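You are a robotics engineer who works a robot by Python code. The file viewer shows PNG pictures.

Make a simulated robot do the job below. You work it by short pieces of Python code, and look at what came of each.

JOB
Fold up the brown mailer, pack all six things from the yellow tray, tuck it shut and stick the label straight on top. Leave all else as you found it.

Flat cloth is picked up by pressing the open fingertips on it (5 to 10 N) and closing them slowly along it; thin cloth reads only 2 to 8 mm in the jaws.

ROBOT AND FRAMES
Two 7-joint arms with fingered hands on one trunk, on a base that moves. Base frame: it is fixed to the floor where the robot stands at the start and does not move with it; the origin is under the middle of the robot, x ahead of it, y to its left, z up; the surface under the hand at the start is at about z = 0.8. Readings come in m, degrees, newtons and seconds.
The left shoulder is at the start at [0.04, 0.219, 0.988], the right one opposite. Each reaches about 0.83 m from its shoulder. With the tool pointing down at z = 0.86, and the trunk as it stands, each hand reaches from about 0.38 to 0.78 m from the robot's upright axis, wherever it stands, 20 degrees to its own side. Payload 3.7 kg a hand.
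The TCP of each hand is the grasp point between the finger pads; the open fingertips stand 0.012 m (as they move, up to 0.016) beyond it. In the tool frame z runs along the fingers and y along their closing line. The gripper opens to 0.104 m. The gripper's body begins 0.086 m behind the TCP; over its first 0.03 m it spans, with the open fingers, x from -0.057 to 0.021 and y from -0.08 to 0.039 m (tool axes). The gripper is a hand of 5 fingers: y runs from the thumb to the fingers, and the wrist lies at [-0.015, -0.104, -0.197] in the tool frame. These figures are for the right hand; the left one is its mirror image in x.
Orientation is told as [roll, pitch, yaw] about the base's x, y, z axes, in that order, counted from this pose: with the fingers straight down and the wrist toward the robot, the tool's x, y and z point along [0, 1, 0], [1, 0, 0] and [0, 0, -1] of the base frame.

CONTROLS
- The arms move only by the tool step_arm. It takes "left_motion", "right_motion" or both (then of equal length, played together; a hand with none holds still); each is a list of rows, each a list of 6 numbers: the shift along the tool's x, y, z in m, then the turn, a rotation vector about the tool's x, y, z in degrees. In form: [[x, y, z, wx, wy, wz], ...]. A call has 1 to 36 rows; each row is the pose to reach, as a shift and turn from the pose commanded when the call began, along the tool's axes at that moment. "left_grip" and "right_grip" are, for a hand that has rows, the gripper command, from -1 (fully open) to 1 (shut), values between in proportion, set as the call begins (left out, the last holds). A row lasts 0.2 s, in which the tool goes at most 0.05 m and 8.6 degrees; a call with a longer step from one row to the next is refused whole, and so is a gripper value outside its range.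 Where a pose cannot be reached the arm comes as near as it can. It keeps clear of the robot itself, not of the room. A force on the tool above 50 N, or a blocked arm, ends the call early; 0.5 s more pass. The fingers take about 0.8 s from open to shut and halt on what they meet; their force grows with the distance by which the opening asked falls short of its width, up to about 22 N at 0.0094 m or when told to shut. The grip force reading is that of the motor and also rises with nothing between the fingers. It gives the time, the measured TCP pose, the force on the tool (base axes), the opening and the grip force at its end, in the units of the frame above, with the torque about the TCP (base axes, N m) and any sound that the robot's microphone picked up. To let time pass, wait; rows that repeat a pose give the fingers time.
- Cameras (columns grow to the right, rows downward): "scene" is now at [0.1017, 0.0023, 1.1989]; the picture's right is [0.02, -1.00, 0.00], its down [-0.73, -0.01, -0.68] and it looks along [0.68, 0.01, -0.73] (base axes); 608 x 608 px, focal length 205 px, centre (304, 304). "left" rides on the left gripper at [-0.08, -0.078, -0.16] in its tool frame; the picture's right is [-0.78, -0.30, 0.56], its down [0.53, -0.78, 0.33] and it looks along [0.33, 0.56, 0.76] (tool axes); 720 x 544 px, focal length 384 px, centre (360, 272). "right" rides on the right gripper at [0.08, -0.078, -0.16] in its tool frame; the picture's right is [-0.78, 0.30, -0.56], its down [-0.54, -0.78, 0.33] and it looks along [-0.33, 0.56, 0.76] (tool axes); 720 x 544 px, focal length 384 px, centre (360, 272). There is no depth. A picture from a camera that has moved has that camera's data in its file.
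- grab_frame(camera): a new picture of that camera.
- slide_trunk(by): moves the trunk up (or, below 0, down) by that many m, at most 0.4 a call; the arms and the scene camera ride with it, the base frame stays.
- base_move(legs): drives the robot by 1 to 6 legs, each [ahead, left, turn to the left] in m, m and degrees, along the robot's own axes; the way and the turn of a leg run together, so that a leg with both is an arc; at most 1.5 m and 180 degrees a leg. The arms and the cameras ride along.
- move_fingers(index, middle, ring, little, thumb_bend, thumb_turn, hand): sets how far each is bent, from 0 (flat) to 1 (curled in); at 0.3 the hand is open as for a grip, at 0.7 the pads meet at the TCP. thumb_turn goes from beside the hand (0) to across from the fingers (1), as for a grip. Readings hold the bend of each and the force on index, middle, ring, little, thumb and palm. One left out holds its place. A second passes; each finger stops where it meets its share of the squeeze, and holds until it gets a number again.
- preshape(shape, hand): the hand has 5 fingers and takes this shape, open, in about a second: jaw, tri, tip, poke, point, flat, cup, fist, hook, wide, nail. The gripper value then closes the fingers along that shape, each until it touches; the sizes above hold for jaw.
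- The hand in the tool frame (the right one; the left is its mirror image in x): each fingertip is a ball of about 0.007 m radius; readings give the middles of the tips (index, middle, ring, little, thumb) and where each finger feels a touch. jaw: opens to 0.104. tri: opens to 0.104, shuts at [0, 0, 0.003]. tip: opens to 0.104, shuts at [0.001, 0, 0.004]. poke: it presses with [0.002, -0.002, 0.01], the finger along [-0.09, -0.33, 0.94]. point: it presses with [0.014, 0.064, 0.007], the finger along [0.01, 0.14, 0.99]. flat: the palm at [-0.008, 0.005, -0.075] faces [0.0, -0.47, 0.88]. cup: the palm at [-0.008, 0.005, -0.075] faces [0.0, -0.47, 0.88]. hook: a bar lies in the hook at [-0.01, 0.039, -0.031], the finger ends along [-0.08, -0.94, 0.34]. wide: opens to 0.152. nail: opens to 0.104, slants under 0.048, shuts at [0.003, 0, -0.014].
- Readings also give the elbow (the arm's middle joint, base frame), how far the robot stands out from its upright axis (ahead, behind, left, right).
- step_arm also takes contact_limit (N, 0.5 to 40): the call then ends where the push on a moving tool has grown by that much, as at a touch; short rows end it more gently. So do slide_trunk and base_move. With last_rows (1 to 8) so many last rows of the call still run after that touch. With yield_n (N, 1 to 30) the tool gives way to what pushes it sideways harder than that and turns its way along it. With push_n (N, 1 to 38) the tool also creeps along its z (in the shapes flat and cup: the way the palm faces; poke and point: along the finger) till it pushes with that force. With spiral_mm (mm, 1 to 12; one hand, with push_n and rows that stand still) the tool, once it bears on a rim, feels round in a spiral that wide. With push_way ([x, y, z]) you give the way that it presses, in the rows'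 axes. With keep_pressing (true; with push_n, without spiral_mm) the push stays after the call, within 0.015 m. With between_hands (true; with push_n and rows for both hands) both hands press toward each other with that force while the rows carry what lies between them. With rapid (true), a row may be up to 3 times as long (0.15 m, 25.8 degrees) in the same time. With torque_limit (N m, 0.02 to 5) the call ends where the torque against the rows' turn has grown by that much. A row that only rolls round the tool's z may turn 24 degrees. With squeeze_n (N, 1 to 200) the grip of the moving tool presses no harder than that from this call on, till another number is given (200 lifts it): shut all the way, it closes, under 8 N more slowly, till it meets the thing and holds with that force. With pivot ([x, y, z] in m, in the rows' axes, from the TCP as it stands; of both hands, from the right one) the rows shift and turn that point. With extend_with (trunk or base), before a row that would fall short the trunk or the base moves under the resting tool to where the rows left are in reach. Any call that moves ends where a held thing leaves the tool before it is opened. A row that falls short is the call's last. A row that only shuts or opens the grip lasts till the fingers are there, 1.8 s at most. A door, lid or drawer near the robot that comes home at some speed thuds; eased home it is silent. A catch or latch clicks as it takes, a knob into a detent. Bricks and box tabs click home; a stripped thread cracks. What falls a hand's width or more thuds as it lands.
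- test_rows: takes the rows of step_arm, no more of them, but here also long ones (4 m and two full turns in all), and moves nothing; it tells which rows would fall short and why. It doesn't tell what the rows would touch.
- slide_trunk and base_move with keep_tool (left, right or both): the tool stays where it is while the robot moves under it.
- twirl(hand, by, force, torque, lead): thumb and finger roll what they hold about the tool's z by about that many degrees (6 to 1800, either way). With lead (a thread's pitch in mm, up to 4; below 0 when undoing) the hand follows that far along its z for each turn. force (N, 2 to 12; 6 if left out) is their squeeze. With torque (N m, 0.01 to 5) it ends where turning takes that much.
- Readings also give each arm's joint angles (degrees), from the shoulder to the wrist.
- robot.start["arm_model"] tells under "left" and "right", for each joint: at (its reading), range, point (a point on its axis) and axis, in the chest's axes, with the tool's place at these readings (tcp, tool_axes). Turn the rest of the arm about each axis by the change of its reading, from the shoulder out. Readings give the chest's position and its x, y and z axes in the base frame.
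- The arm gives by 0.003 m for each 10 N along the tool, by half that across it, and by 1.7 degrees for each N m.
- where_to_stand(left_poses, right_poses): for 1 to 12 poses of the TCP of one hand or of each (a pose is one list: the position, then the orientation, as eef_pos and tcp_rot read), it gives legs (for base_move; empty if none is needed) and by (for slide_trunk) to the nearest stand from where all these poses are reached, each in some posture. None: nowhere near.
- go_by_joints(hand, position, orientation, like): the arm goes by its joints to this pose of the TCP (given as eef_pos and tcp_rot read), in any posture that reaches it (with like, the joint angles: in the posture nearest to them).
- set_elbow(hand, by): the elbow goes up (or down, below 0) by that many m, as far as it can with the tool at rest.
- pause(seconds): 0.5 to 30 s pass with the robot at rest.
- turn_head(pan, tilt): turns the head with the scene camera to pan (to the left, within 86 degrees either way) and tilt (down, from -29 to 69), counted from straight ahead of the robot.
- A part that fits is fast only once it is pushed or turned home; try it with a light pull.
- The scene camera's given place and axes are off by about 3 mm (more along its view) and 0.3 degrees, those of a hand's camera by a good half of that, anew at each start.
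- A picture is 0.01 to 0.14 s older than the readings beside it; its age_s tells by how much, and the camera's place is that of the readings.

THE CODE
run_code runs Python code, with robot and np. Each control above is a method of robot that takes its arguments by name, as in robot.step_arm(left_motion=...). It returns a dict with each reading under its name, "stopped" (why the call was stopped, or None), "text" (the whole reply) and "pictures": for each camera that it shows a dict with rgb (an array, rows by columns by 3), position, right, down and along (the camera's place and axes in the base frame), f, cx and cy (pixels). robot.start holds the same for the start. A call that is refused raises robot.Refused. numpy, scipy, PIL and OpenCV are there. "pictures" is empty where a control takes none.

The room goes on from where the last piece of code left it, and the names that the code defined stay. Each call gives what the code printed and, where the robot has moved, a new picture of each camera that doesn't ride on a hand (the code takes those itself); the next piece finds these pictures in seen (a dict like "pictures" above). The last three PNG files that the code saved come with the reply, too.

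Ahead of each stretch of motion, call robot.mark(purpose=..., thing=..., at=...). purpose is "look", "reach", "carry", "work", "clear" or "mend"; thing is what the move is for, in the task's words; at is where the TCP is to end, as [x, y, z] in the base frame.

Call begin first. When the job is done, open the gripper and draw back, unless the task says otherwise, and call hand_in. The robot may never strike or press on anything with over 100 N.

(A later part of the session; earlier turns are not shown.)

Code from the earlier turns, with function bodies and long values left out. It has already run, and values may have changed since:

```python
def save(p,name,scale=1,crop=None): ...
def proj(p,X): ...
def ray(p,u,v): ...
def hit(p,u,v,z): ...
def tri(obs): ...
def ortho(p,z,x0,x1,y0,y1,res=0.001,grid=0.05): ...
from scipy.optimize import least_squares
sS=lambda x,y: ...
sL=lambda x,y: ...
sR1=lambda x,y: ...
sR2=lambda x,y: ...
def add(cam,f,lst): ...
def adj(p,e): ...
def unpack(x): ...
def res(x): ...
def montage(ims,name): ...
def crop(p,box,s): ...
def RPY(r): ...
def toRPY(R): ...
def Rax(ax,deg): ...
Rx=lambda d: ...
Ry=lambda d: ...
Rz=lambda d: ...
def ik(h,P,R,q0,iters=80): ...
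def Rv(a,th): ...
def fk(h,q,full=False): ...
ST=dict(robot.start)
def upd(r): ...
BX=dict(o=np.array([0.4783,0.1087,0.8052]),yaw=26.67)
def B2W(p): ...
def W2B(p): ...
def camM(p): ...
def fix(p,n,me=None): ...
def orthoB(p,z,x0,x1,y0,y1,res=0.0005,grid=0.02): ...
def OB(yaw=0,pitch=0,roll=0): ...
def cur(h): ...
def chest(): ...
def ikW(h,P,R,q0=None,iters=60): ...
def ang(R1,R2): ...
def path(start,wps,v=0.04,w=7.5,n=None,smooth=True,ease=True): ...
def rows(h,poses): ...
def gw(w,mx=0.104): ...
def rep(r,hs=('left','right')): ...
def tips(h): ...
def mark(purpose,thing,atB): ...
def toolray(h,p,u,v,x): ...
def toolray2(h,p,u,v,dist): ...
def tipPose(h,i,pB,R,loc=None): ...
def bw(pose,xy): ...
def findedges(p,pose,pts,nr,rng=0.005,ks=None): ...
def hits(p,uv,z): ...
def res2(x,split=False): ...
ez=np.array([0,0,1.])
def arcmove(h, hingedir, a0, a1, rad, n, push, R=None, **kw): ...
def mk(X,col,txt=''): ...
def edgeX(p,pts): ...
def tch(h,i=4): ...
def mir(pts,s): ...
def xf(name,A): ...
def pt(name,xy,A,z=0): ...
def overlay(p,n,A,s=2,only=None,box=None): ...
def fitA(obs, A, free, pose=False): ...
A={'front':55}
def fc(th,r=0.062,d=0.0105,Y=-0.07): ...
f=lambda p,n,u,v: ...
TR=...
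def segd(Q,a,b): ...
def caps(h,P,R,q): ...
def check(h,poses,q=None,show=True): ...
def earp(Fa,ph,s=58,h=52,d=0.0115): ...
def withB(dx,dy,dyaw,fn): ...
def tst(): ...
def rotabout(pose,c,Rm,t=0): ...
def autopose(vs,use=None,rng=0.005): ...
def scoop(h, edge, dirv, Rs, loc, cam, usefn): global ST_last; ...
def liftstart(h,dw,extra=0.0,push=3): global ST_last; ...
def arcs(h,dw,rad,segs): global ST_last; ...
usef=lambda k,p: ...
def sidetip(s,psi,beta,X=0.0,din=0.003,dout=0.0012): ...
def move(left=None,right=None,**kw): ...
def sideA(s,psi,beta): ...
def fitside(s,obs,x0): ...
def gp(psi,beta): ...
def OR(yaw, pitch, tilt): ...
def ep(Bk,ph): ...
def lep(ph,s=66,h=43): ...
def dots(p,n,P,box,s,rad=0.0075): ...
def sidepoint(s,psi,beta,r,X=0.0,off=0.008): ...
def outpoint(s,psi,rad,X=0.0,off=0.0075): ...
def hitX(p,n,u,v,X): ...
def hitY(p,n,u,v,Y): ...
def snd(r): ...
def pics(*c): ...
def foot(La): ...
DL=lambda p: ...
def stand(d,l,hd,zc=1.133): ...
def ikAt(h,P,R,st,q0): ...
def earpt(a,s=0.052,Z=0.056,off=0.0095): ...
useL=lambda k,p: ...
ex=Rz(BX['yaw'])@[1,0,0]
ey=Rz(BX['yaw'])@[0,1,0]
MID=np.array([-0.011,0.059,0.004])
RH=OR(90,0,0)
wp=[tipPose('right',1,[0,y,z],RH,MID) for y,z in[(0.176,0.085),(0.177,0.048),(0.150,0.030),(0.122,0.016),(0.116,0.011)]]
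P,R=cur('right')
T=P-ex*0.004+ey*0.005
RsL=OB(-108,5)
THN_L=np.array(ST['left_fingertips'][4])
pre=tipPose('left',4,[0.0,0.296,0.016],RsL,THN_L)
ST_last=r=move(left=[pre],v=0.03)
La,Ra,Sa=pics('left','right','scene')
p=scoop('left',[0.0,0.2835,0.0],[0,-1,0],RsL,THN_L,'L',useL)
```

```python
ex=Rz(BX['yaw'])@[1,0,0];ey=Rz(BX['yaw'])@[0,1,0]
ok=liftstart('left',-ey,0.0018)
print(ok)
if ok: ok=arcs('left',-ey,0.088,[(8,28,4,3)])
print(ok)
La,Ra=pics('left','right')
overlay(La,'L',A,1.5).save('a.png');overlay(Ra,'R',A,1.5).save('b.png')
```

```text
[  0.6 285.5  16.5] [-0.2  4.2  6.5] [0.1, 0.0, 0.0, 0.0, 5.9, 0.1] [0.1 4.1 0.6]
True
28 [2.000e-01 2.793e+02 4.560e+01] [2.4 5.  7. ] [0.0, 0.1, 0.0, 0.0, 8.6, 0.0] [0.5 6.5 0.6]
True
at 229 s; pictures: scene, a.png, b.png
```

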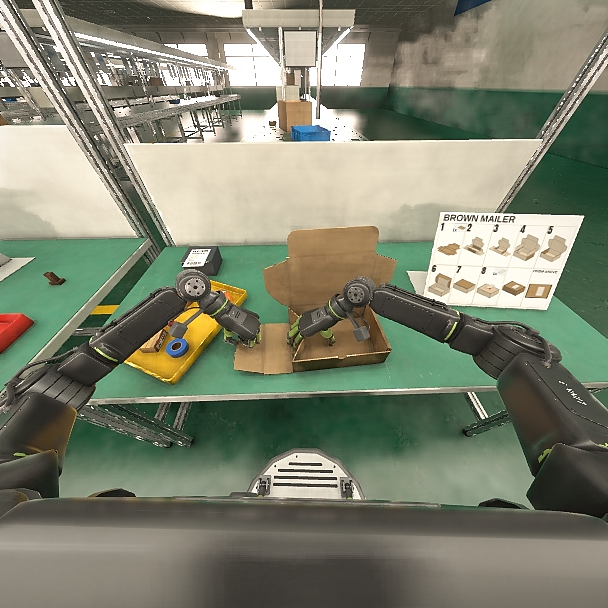

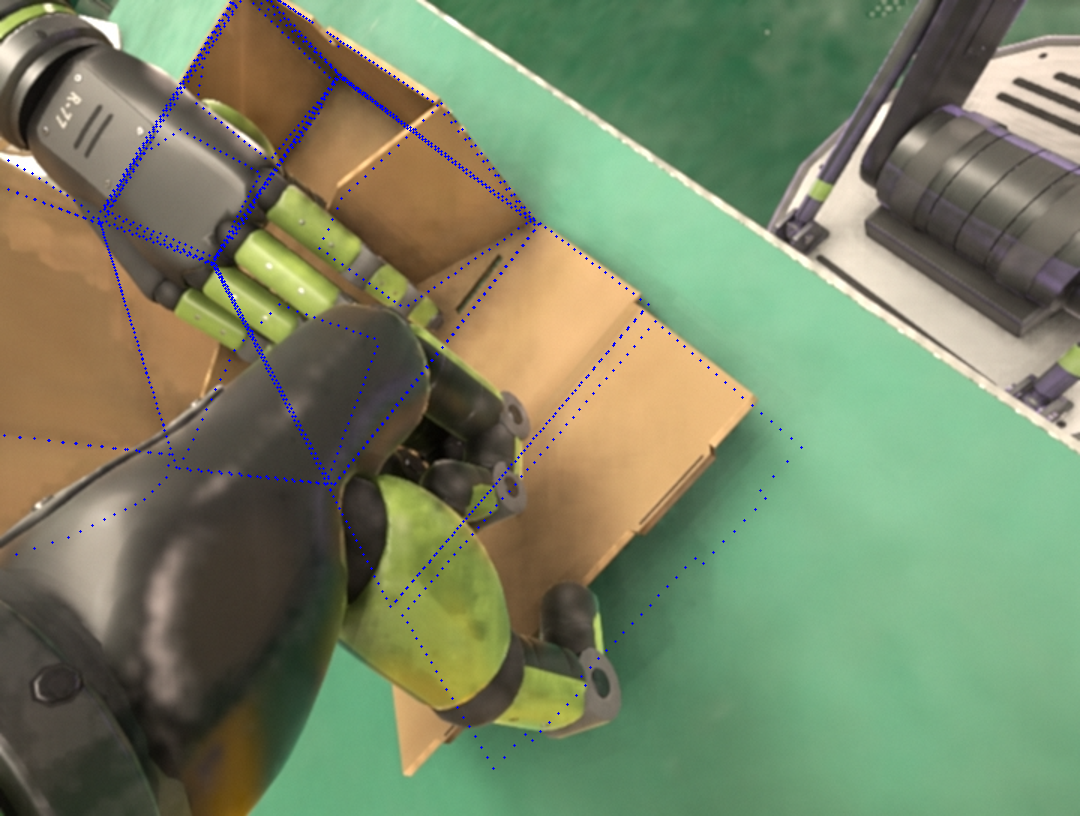

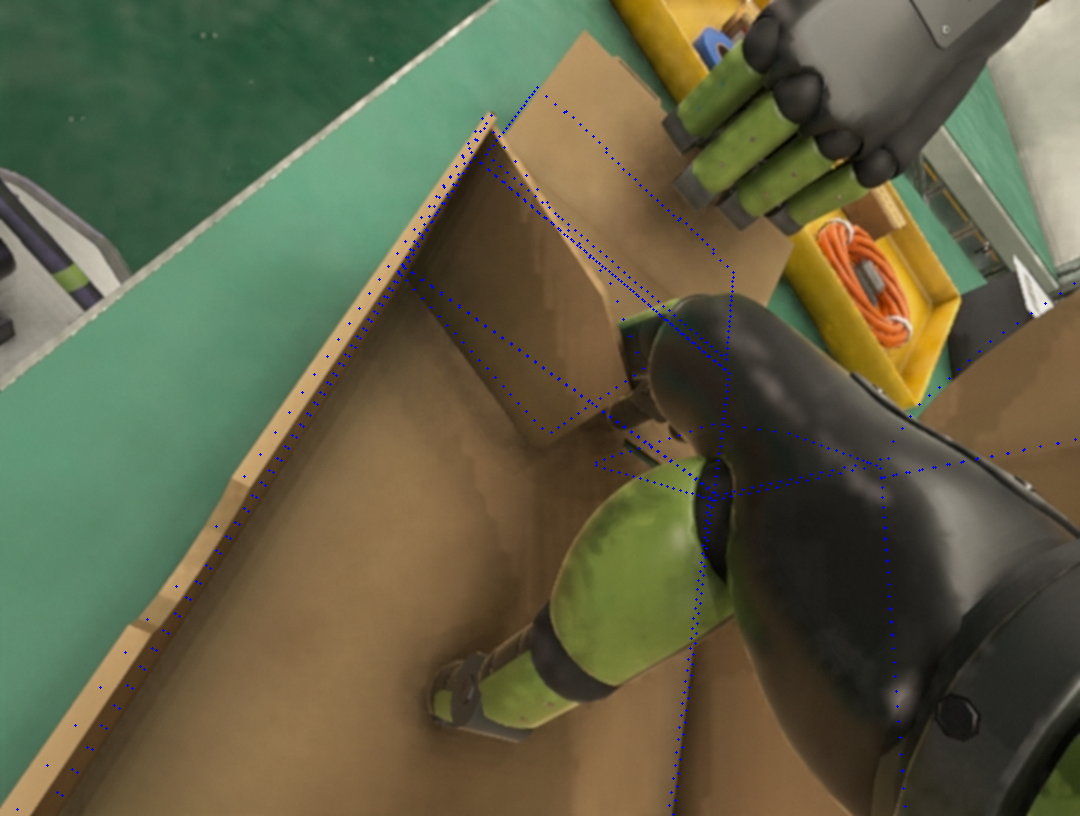

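```python
fitside(1,[(La,'L','out',(-85.5,204),637/1.5,293/1.5),(La,'L','in',(-78.5,283.5),755/1.5,400/1.5),(Ra,'R','in',(-78.5,283.5),584/1.5,31/1.5)],[5,25])
ok=arcs('left',-ey,0.092,[(28,55,5,2.5)])
print(ok)
La,Ra=pics('left','right')
overlay(La,'L',A,1.5).save('a.png');overlay(Ra,'R',A,1.5).save('b.png')
```

```text
psi,beta [ 8.3 15. ] [ 0.2  0.2  0.5 -0.1 -1.1 -1.4]
55 [  0.4 250.7  79. ] [1.6 4.4 7.5] [0.0, 0.1, 0.1, 0.0, 6.8, 0.1] [-0.3  3.1  1.7]
True
at 233 s; pictures: scene, a.png, b.png
```

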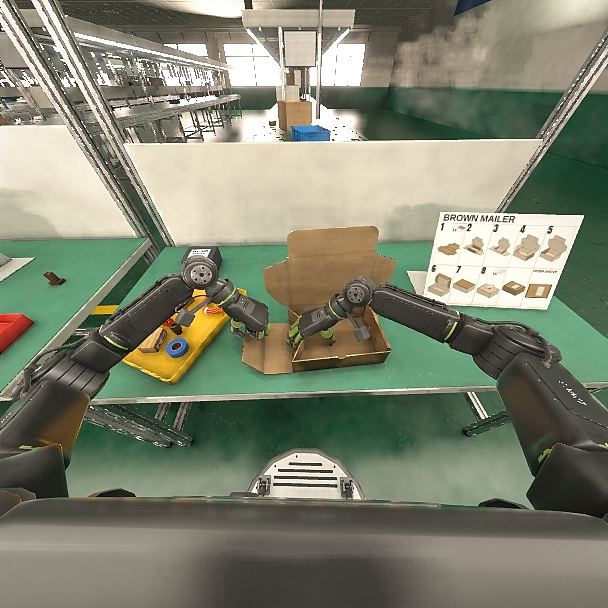

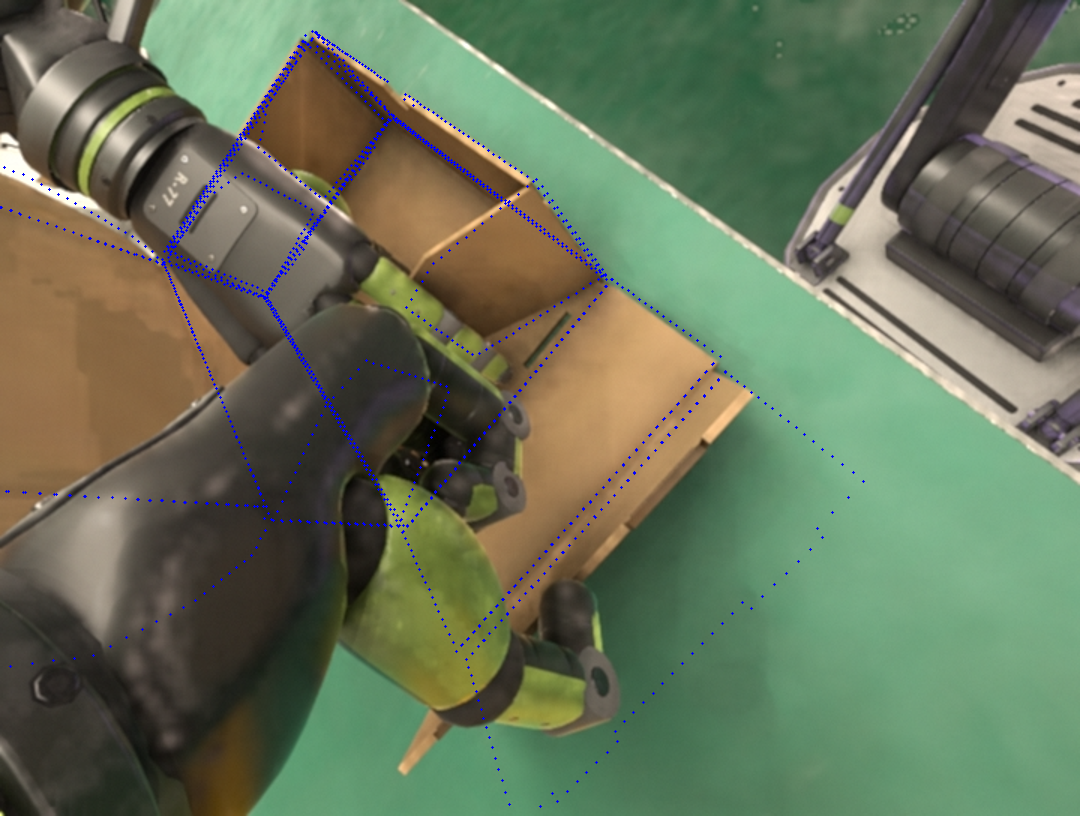

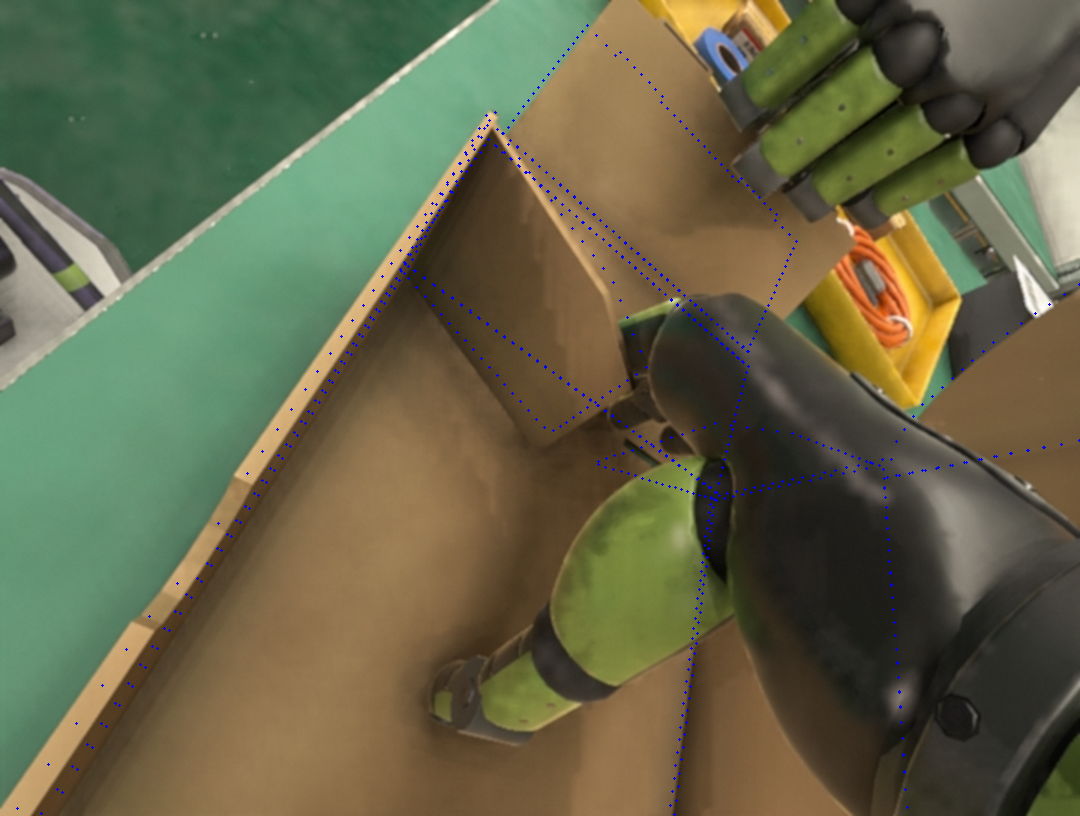

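```python
P,R=cur('left')
mark('reach','brown mailer: left inner wall',[0.0,0.282,0.075])
ST_last=r=move(left=[(P+ey*0.018-ez*0.006,R),(B2W([0.0,0.282,0.075]),OR(-90,-30,0))],v=0.02,w=7);snd(r)
ST_last=r=upd(robot.preshape(shape='tip',hand='left'));print(np.round(tips('left')*1000),ST['right_finger forces'])
La,Ra,Sa=pics('left','right','scene')
A.update(sideA(1,3,27))
overlay(La,'L',A,1.5).save('a.png');overlay(Ra,'R',A,1.5).save('b.png')
```

```text
right_still pressing with : 20
   right_touch : [[0.0072, 0.053, 0.0106], [-0.0083, 0.0625, 0.0111], None, [-0.0515, 0.0266, -0.0581], [0.0051, -0.0621, 0.008]]
   left joints allow a turn about the tool's z of : [130.0, -40.0]
L t=235.5 B [ -0.4 280.   75.9] rpy [  0.1 -30.1 -90. ] F [ 0.2  0.6 -0.4] w 0.0347 ff [0.1, 0.0, 0.0, 0.1, 0.0, 0.0]
SOUND []
[[ -1. 233. 100.]
 [  8. 307. 114.]
 [ 24. 314. 120.]
 [ 35. 317. 126.]
 [ -1. 329.  44.]] [2.9, 12.9, 0.0, 0.5, 3.6, 0.0]
at 237 s; pictures: scene, a.png, b.png
```

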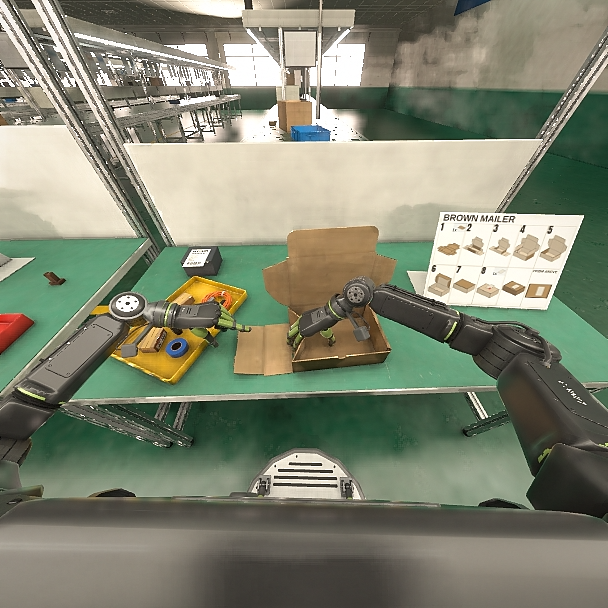

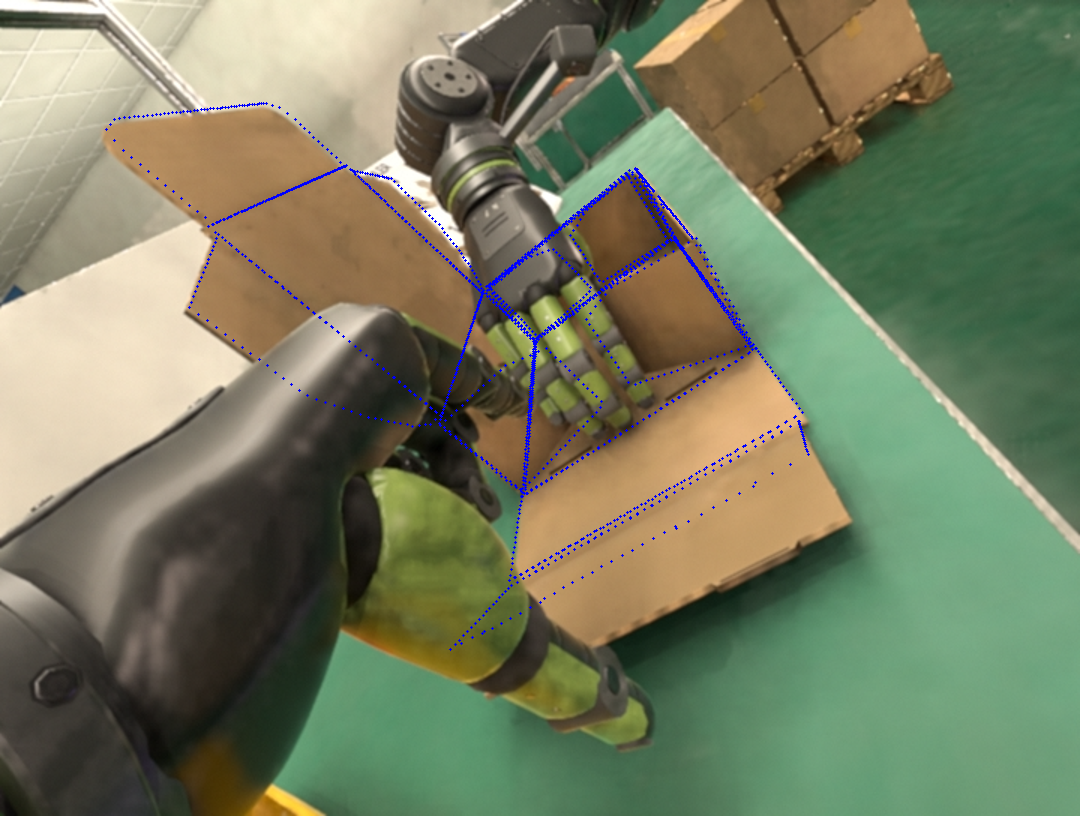

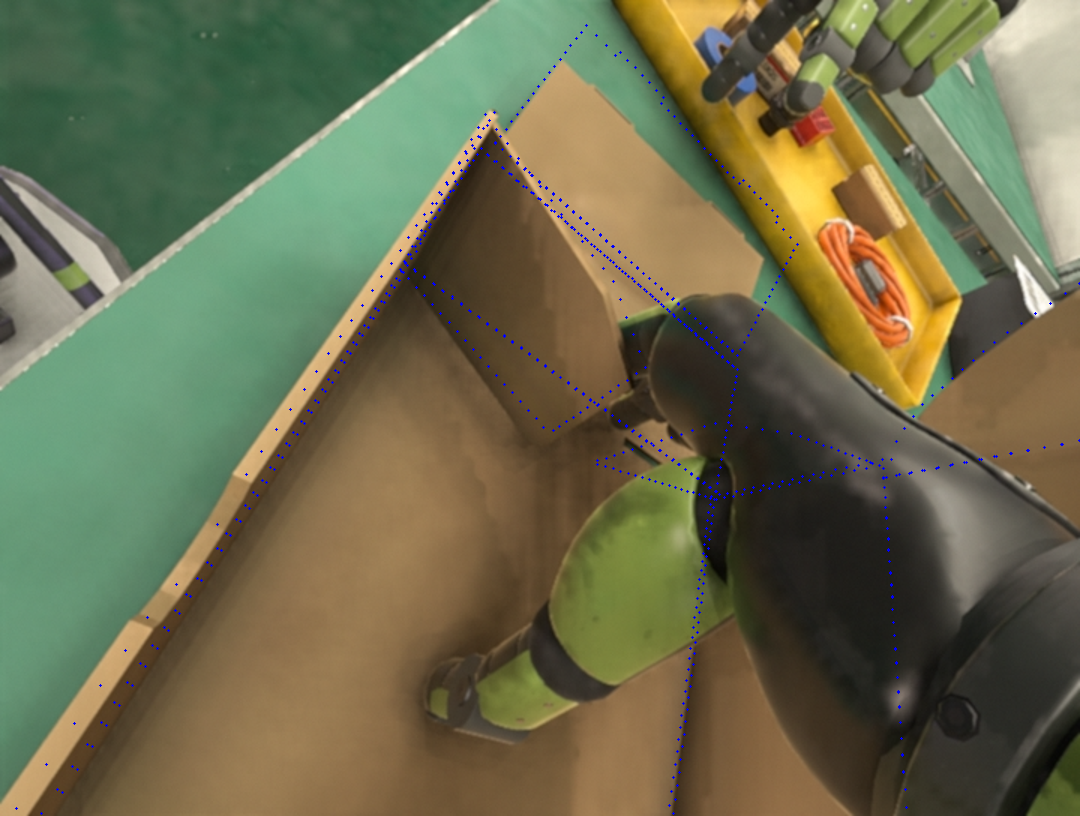

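```python
fitside(1,[(La,'L','out',(-85.5,204),805/1.5,420/1.5),(La,'L','in',(-78.5,283.5),851/1.5,521/1.5),(Ra,'R','in',(-78.5,283.5),563/1.5,63/1.5),(Ra,'R','in',(78.5,283.5),762/1.5,258/1.5)],[2,12])
print(np.round(pt('inL',(0,283.5),A,-0.0024)*1000,1),np.round(pt('outL',(0,204),A,-0.0024)*1000,1))
# heights of the tray things from two views
c=fix(Sa,'S');crop(Sa,(90,260,260,400),7).save('a.png')
print(np.round([W2B(p) for p in TR],3))
```

```text
psi,beta [ 1.  12.2] [ 1.3 -0.9  1.2 -1.3 -2.3 -2.2 -1.1  0. ]
[  0.  281.8  16.3] [  0.  204.   -1.1]
[[ 0.218  0.264  0.036]
 [-0.088  0.433  0.032]
 [ 0.331  0.471  0.032]]
at 237 s; pictures: a.png
```

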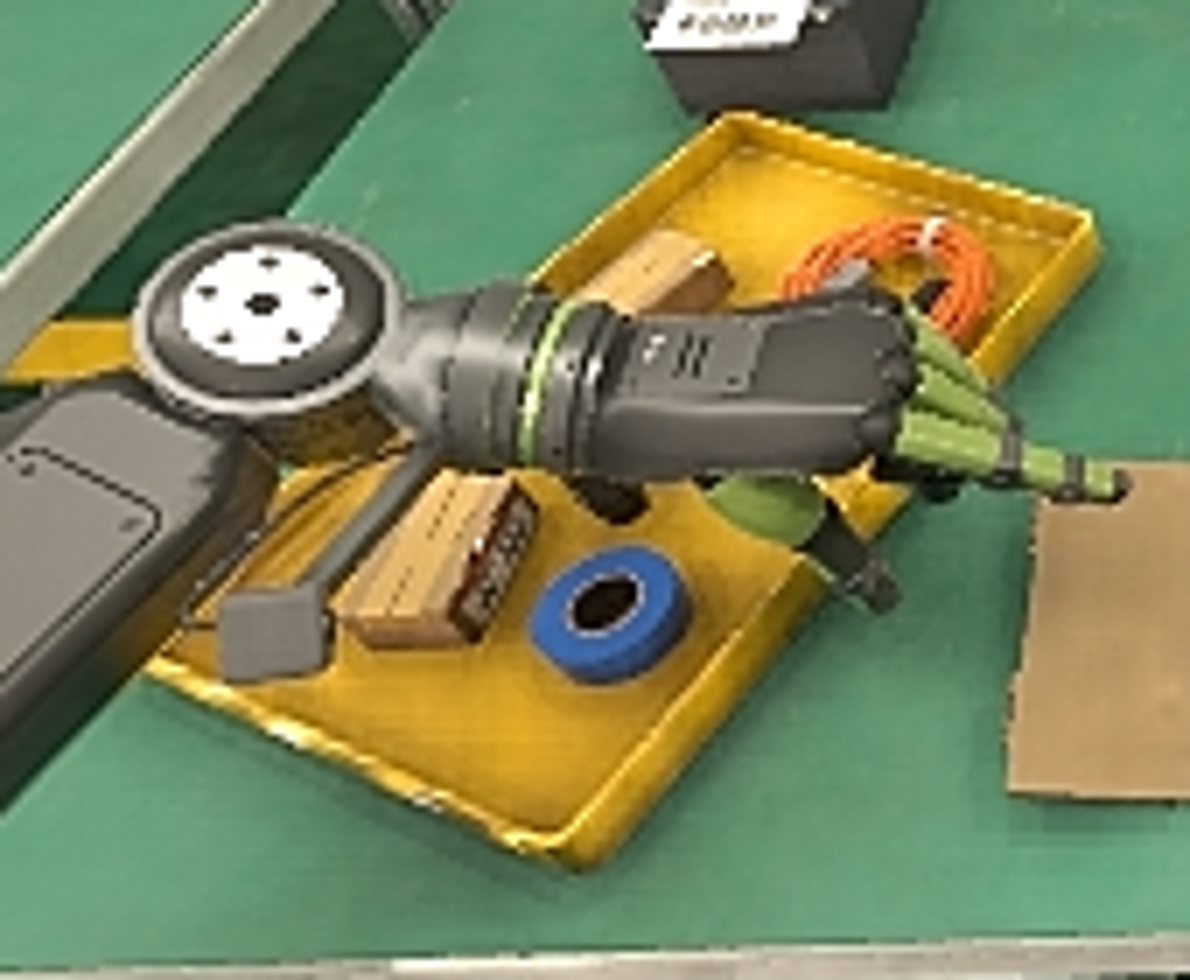

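```python
TL=np.array([0.0003,-0.020,0.0035]);RP=OR(-90,-30,0);X0=-0.010
wp=[tipPose('left',4,[X0,y,z],RP,TL) for y,z in[(0.297,0.036),(0.295,0.010)]]
check('left',wp)
mark('reach','brown mailer: left inner wall',W2B(wp[-1][0]))
ST_last=r=move(left=wp,v=0.016,lg=gw(0.026));print(np.round(tips('left')[[0,4]]*1000,1))
La,=pics('left');overlay(La,'L',A,1.5).save('a.png')
```

```text
left {'easel': (np.float64(0.655), 'palm'), 'table': (np.float64(0.07), 'wrist')} [ 15.  54. -23.  97. 119. -66. -78.]
   right_still pressing with : 20
   right_touch : [[0.014, 0.0304, -0.0548], [-0.0077, 0.0612, 0.0119], None, [-0.051, 0.0277, -0.0583], [0.0054, -0.0615, 0.0078]]
   left joints allow a turn about the tool's z of : [130.0, -40.0]
L t=238.7 B [ -9.4 279.9  22. ] rpy [  0.2 -29.9 -90. ] F [0.1 0.8 0.1] w 0.0311 ff [0.0, 0.1, 0.0, 0.1, 0.3, 0.0]
[[-11.3 261.9  28.6]
 [ -8.9 301.4   6.1]]
at 239 s; pictures: scene, a.png
```

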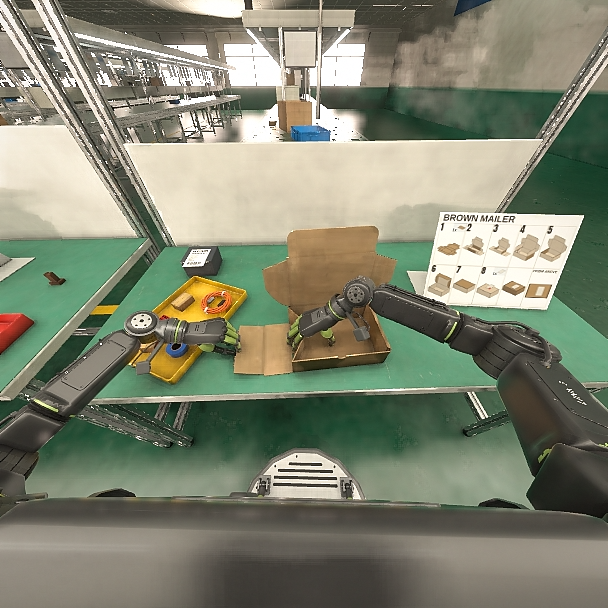

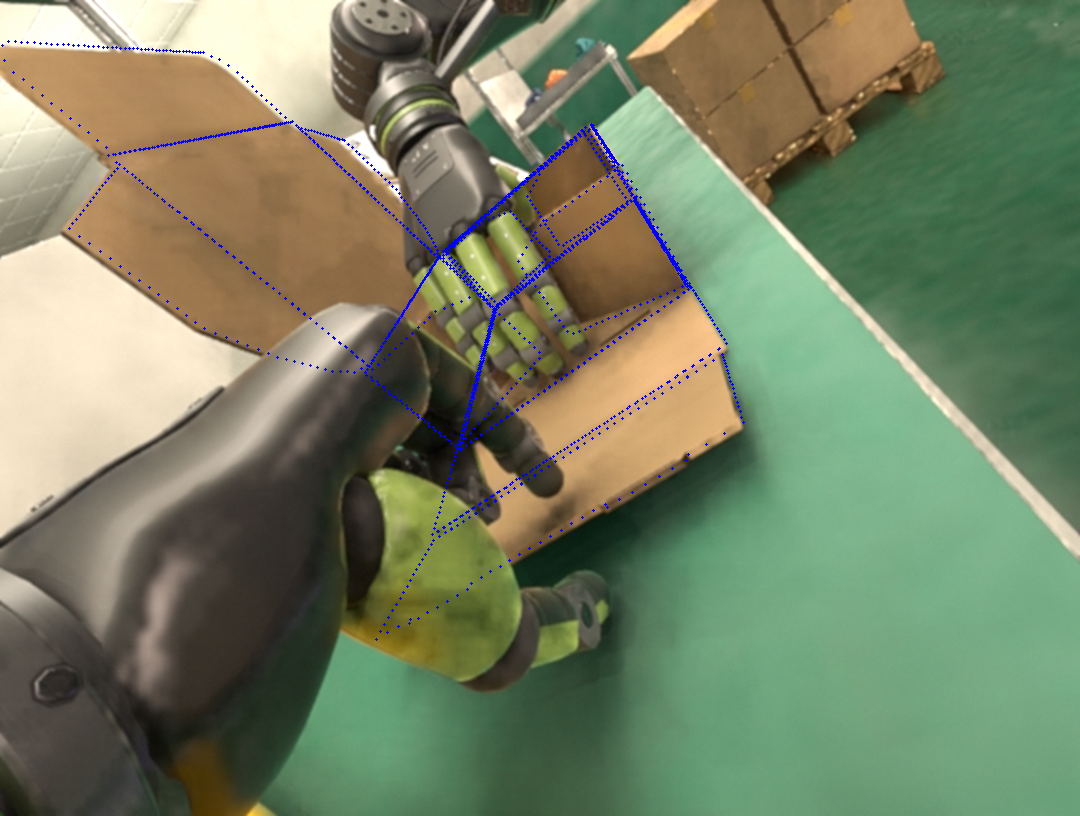

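```python
print(ST['left_fingertips'][4]);TL=np.array([0.0003,-0.0235,0.0035])
wp=[tipPose('left',4,[X0,y,z],RP,TL) for y,z in[(0.290,0.0095),(0.274,0.010),(0.267,0.017),(0.261,0.030),(0.252,0.043)]]
mark('work','brown mailer: raise left inner wall',W2B(wp[-1][0]))
ST_last=r=move(left=wp,v=0.009,lg=gw(0.022));print(np.round(tips('left')[[0,4]]*1000,1),tch('left',4),ST['left_fingertips'][4])
La,Ra=pics('left','right');A.update(sideA(1,10,40));overlay(La,'L',A,1.5).save('a.png')
```

```text
[0.0005, -0.0266, 0.0031]
   left_touch : [None, None, None, None, [-0.0005, -0.0131, 0.0014]]
   right_still pressing with : 20
   right_touch : [[0.0065, 0.0493, 0.0109], [-0.0084, 0.0625, 0.0112], None, [-0.0516, 0.0288, -0.0583], [0.0048, -0.0621, 0.0076]]
   left joints allow a turn about the tool's z of : [140.0, -40.0]
L t=241.4 B [-12.  234.   57.4] rpy [  0.  -30.1 -90.6] F [-0.2  1.5 -0.1] w 0.0205 ff [0.0, 0.1, 0.0, 0.0, 1.4, 0.0]
[[-12.3 215.8  62.7]
 [-11.5 248.2  44.1]] [-0.8  5.9 -3. ] [0.0003, -0.019, 0.0044]
at 242 s; pictures: scene, a.png
```

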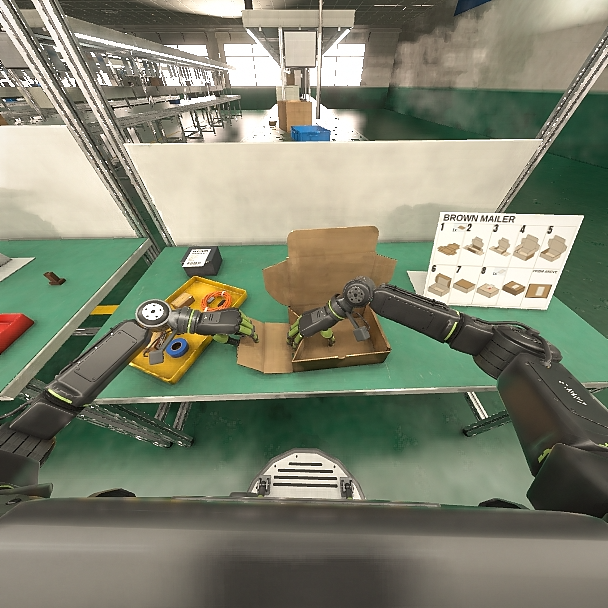

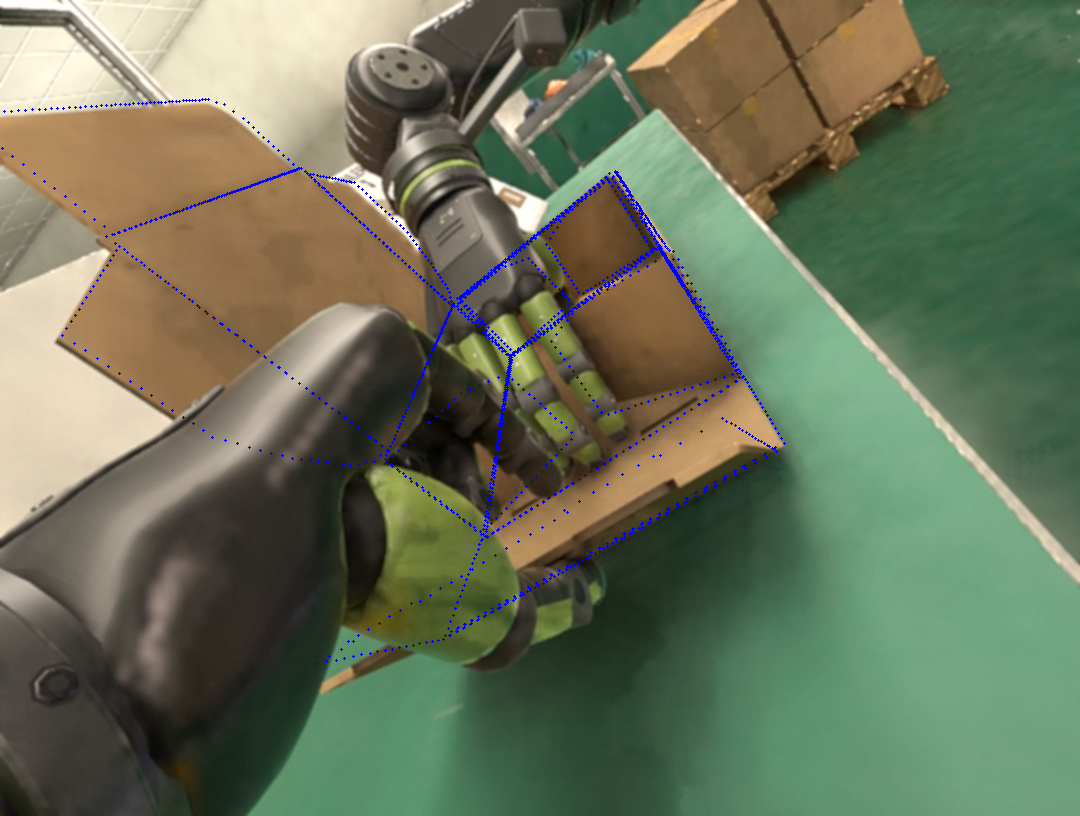

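```python
P,R=cur('left')
ST_last=r=move(left=[(P,R)],raw=True,lg=1);print(np.round(tips('left')[[0,4]]*1000,1),tch('left',4),tch('left',0),ST['left_fingertips'][4],ST['left_fingertips'][0])
La,Ra=pics('left','right');overlay(La,'L',A,1.5).save('a.png');overlay(Ra,'R',A,1.5).save('b.png')
```

```text
left_mean force : [-0.44, 0.66, -0.45]
   left_touch : [[-0.0028, -0.0036, 0.0025], None, None, None, [0.0, -0.0082, 0.0015]]
   right_mean force : [1.53, -2.15, 19.54]
   right_still pressing with : 20
   right_touch : [[0.0135, 0.0302, -0.0549], [-0.0083, 0.062, 0.0113], None, [-0.051, 0.0279, -0.0575], [0.0048, -0.0624, 0.0078]]
   left joints allow a turn about the tool's z of : [140.0, -40.0]
L t=245.5 B [-12.3 233.7  57.6] rpy [  0.  -30.2 -90.5] F [-2.3  1.1  0.4] w 0.0049 ff [16.5, 0.0, 0.0, 0.0, 17.5, 0.0]
[[-15.  233.8  55.7]
 [-11.8 243.   49.1]] [-0.4  4.1 -1.2] [-0.1 -2.6  0.9] [0.0004, -0.0123, 0.0027] [-0.0027, -0.001, 0.0016]
at 246 s; pictures: scene, a.png, b.png
```

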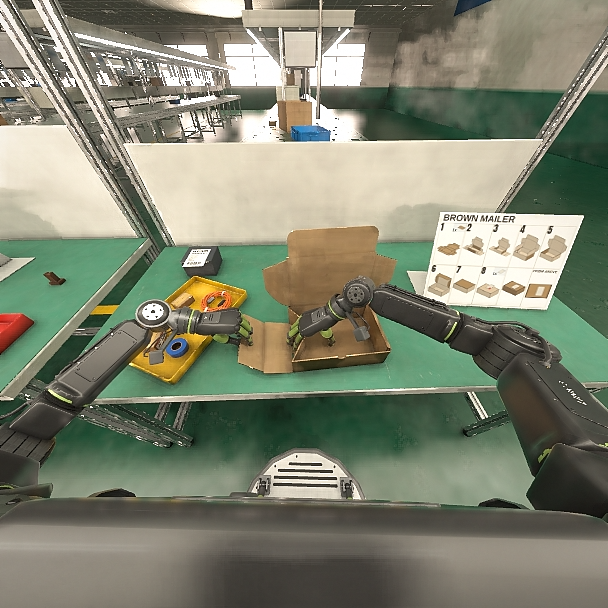

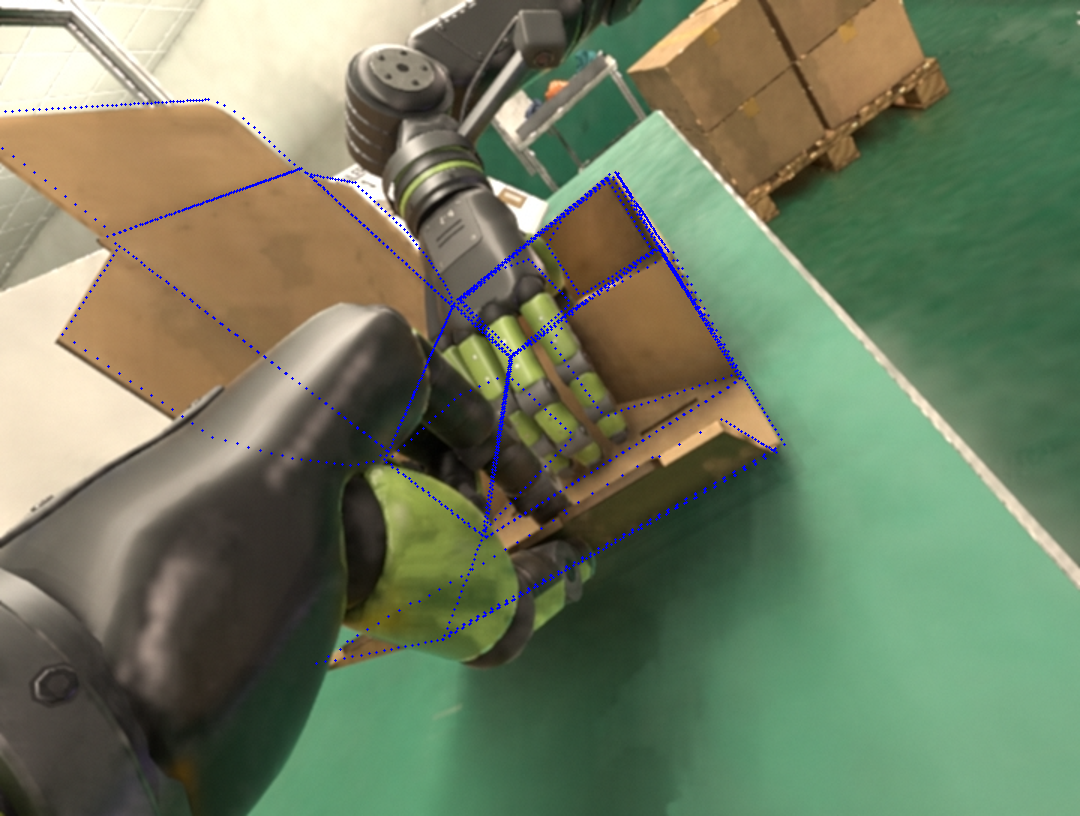

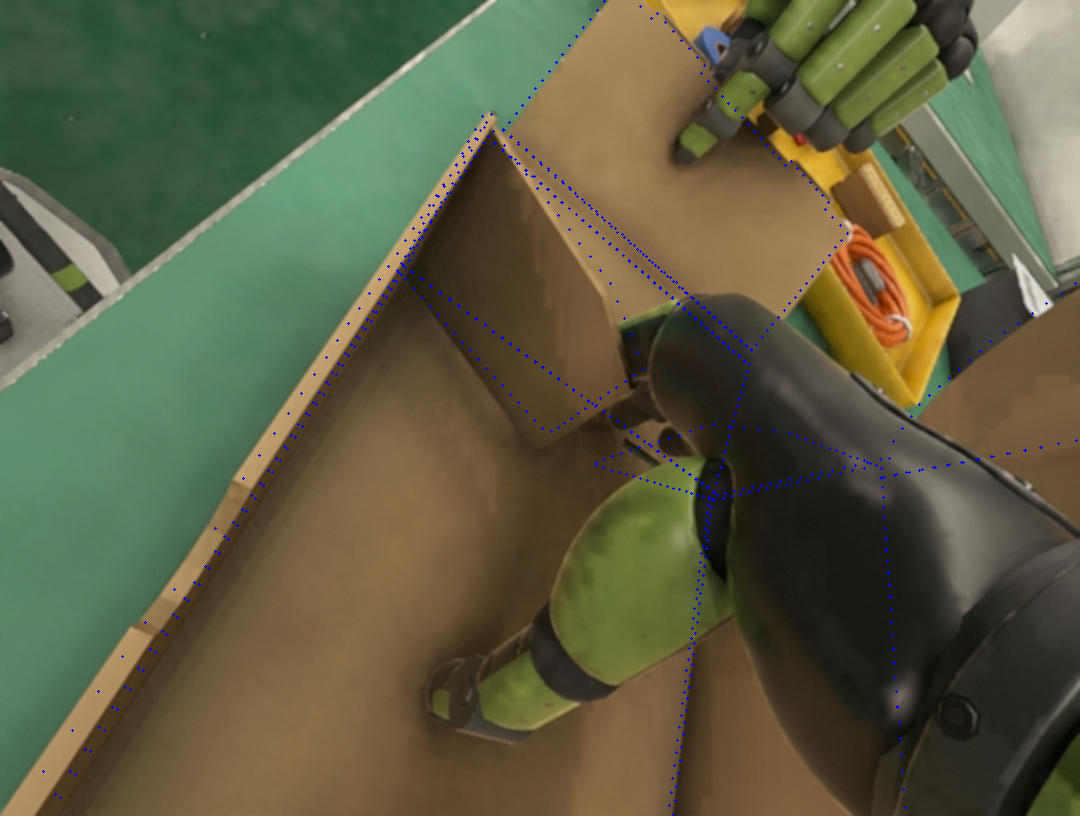

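```python
loc=np.array([-0.0014,-0.006,0.002]);P,R=cur('left');c0=W2B(P+R@loc);print(np.round(c0*1000,1))
def mid(s,psi,beta,r,X): return pt('inL' if s>0 else 'inR',(X*1000,s*(211.5+r*1000)),sideA(s,psi,beta),-0.0012)
sol=least_squares(lambda x:(mid(1,10,x[0],x[1],c0[0])-c0)[1:],[40,0.044]).x;print(sol)
b0,r0=sol
ps=[tipPose('left',4,mid(1,10+72*t,b0+(24-b0)*min(1,t*1.5),r0,c0[0]),OR(-90,-30+18*t,0),loc) for t in np.linspace(0,1,15)[1:]]
check('left',ps);print(np.round(W2B(ps[-1][0])*1000))
mark('work','brown mailer: fold left outer wall up',W2B(ps[-1][0]))
ST_last=r=move(left=ps,raw=True);snd(r);print(np.round(tips('left')[[0,4]]*1000,1),ST['right_finger forces'])
La,Ra=pics('left','right');A.update(sideA(1,82,24));overlay(La,'L',A,1.5).save('a.png');overlay(Ra,'R',A,1.5).save('b.png')
```

```text
[-13.7 237.9  52.9]
[42.32779867  0.04682349]
left {'easel': (np.float64(0.498), 'palm'), 'table': (np.float64(0.096), 'upper')} [ 52.  37. -46. 111.  87. -71. -25.]
[-12. 120. 129.]
   left_touch : [[-0.0018, -0.0032, -0.0005], None, None, None, [0.0007, -0.008, 0.0031]]
   right_still pressing with : 20
   right_touch : [[0.0054, 0.048, 0.0127], [-0.0103, 0.0695, -0.0095], None, [-0.0509, 0.0279, -0.0559], [0.0048, -0.0597, 0.0093]]
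   left joints allow a turn about the tool's z of : [170.0, -160.0]
L t=249.3 B [-11.3 121.5 128.7] rpy [ -0.1 -11.4 -89.7] F [-3.2  6.2 -3. ] w 0.0048 ff [20.5, 0.0, 0.1, 0.0, 25.7, 0.0]
SOUND []
[[-13.2 120.6 126.6]
 [-11.3 133.8 125.9]] [1.0, 24.4, 0.0, 0.6, 5.1, 0.0]
at 250 s; pictures: scene, a.png, b.png
```

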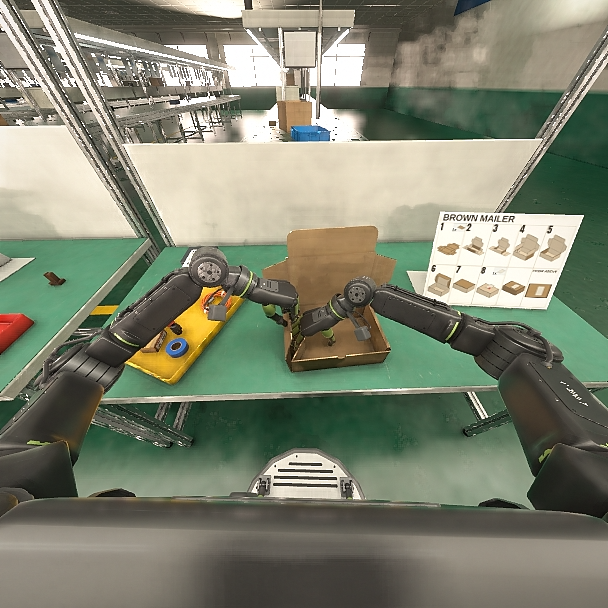

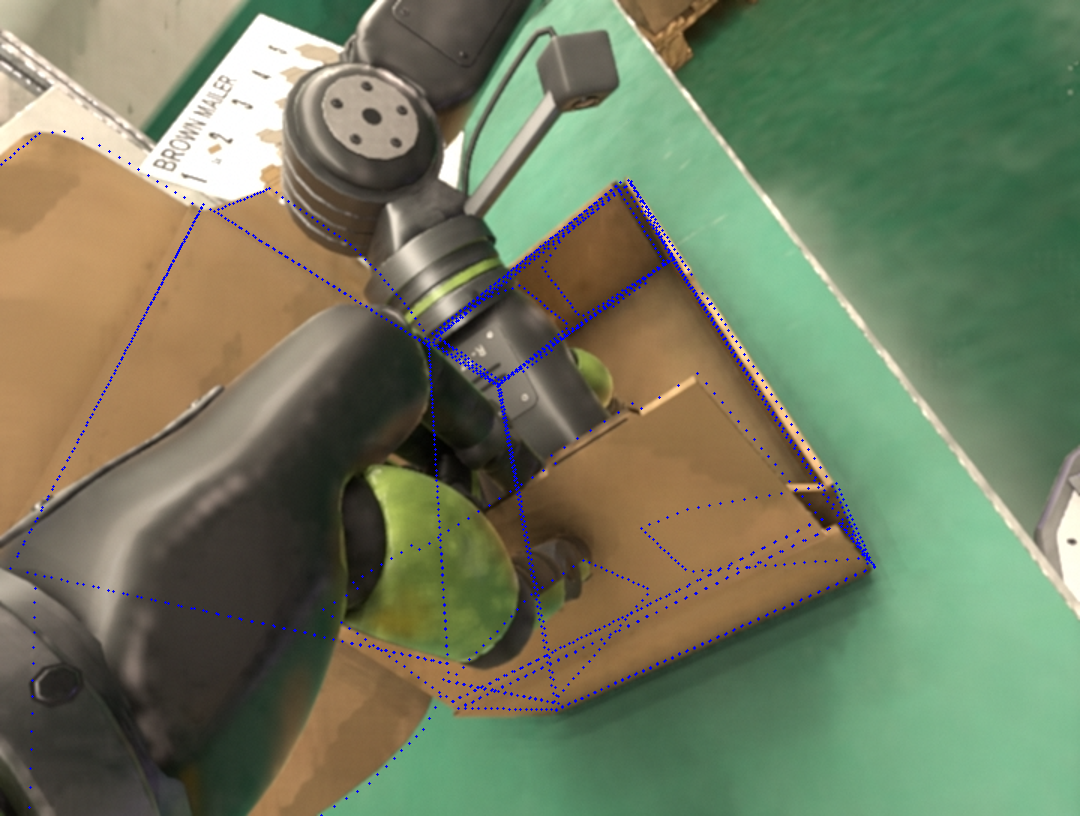

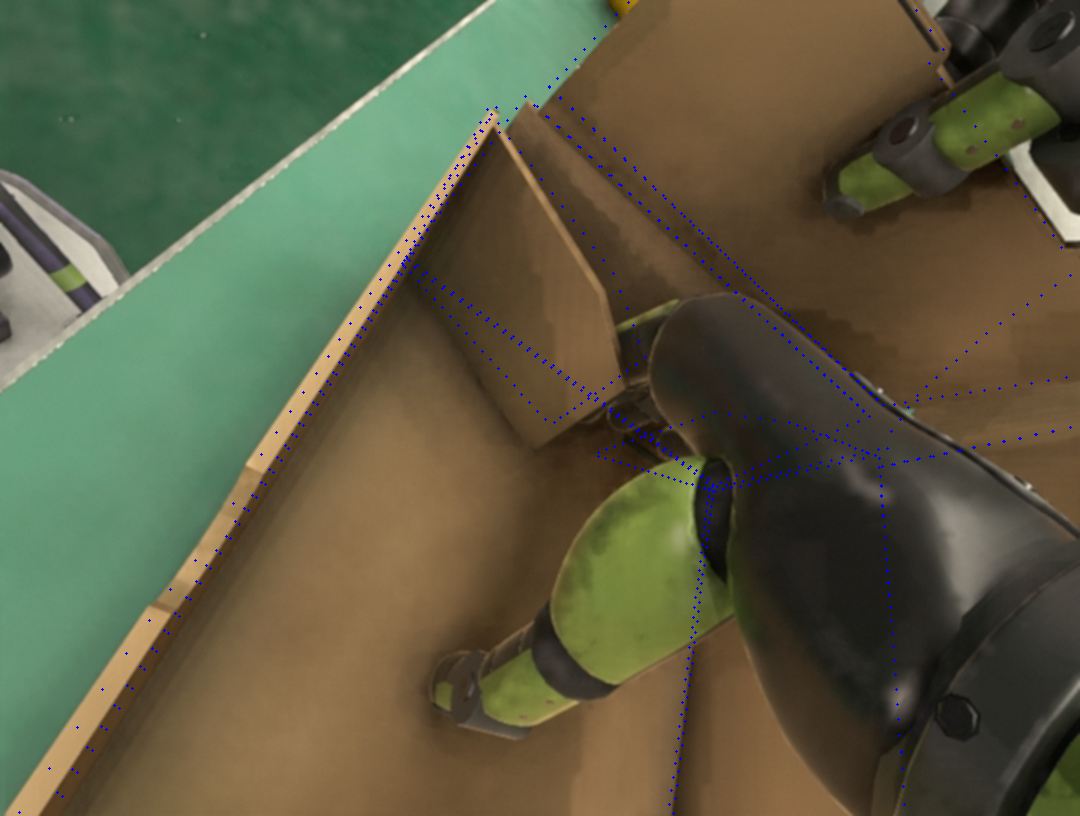

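```python
wp=[(B2W([-0.008,0.160,0.130]),OR(-90,-22,2)),(B2W([-0.006,0.220,0.126]),OR(-90,-36,4)),(B2W([-0.005,0.280,0.112]),OR(-90,-46,5))]
check('left',wp)
mark('reach','brown mailer: outside of left side flap',W2B(wp[-1][0]))
ST_last=r=move(left=wp,v=0.022,lg=gw(0.044));snd(r);print(np.round(tips('left')[[0,4]]*1000,1),ST['right_finger forces'],ST['left_elbow'],ST['left_joint angles'])
La,Ra=pics('left','right');A.update(sideA(1,42,10));overlay(La,'L',A,1.5).save('a.png');overlay(Ra,'R',A,1.5).save('b.png')
```

```text
left {'easel': (np.float64(0.55), 'palm'), 'table': (np.float64(0.094), 'upper')} [ 13.  54. -13.  98. 136. -69. -85.]
   right_still pressing with : 20
   right_touch : [[0.0065, 0.0528, 0.0107], [-0.0067, 0.0642, 0.0112], None, [-0.0512, 0.0256, -0.0578], [0.0053, -0.0617, 0.0076]]
   left joints allow a turn about the tool's z of : [120.0, -60.0]
L t=252.2 B [ -5.6 277.9 111.7] rpy [  7.4 -46.7 -95.3] F [-0.2  0.4 -0.6] w 0.045 ff [0.1, 0.0, 0.1, 0.0, 0.1, 0.0]
SOUND []
[[ -6.9 255.4 129.8]
 [ -3.2 296.6  88.5]] [2.1, 12.2, 0.1, 0.5, 6.1, 0.0] [-0.0926, 0.5773, 0.942] [11.5, 52.0, -10.4, 99.0, 133.7, -69.6, -83.5]
at 253 s; pictures: scene, a.png, b.png
```

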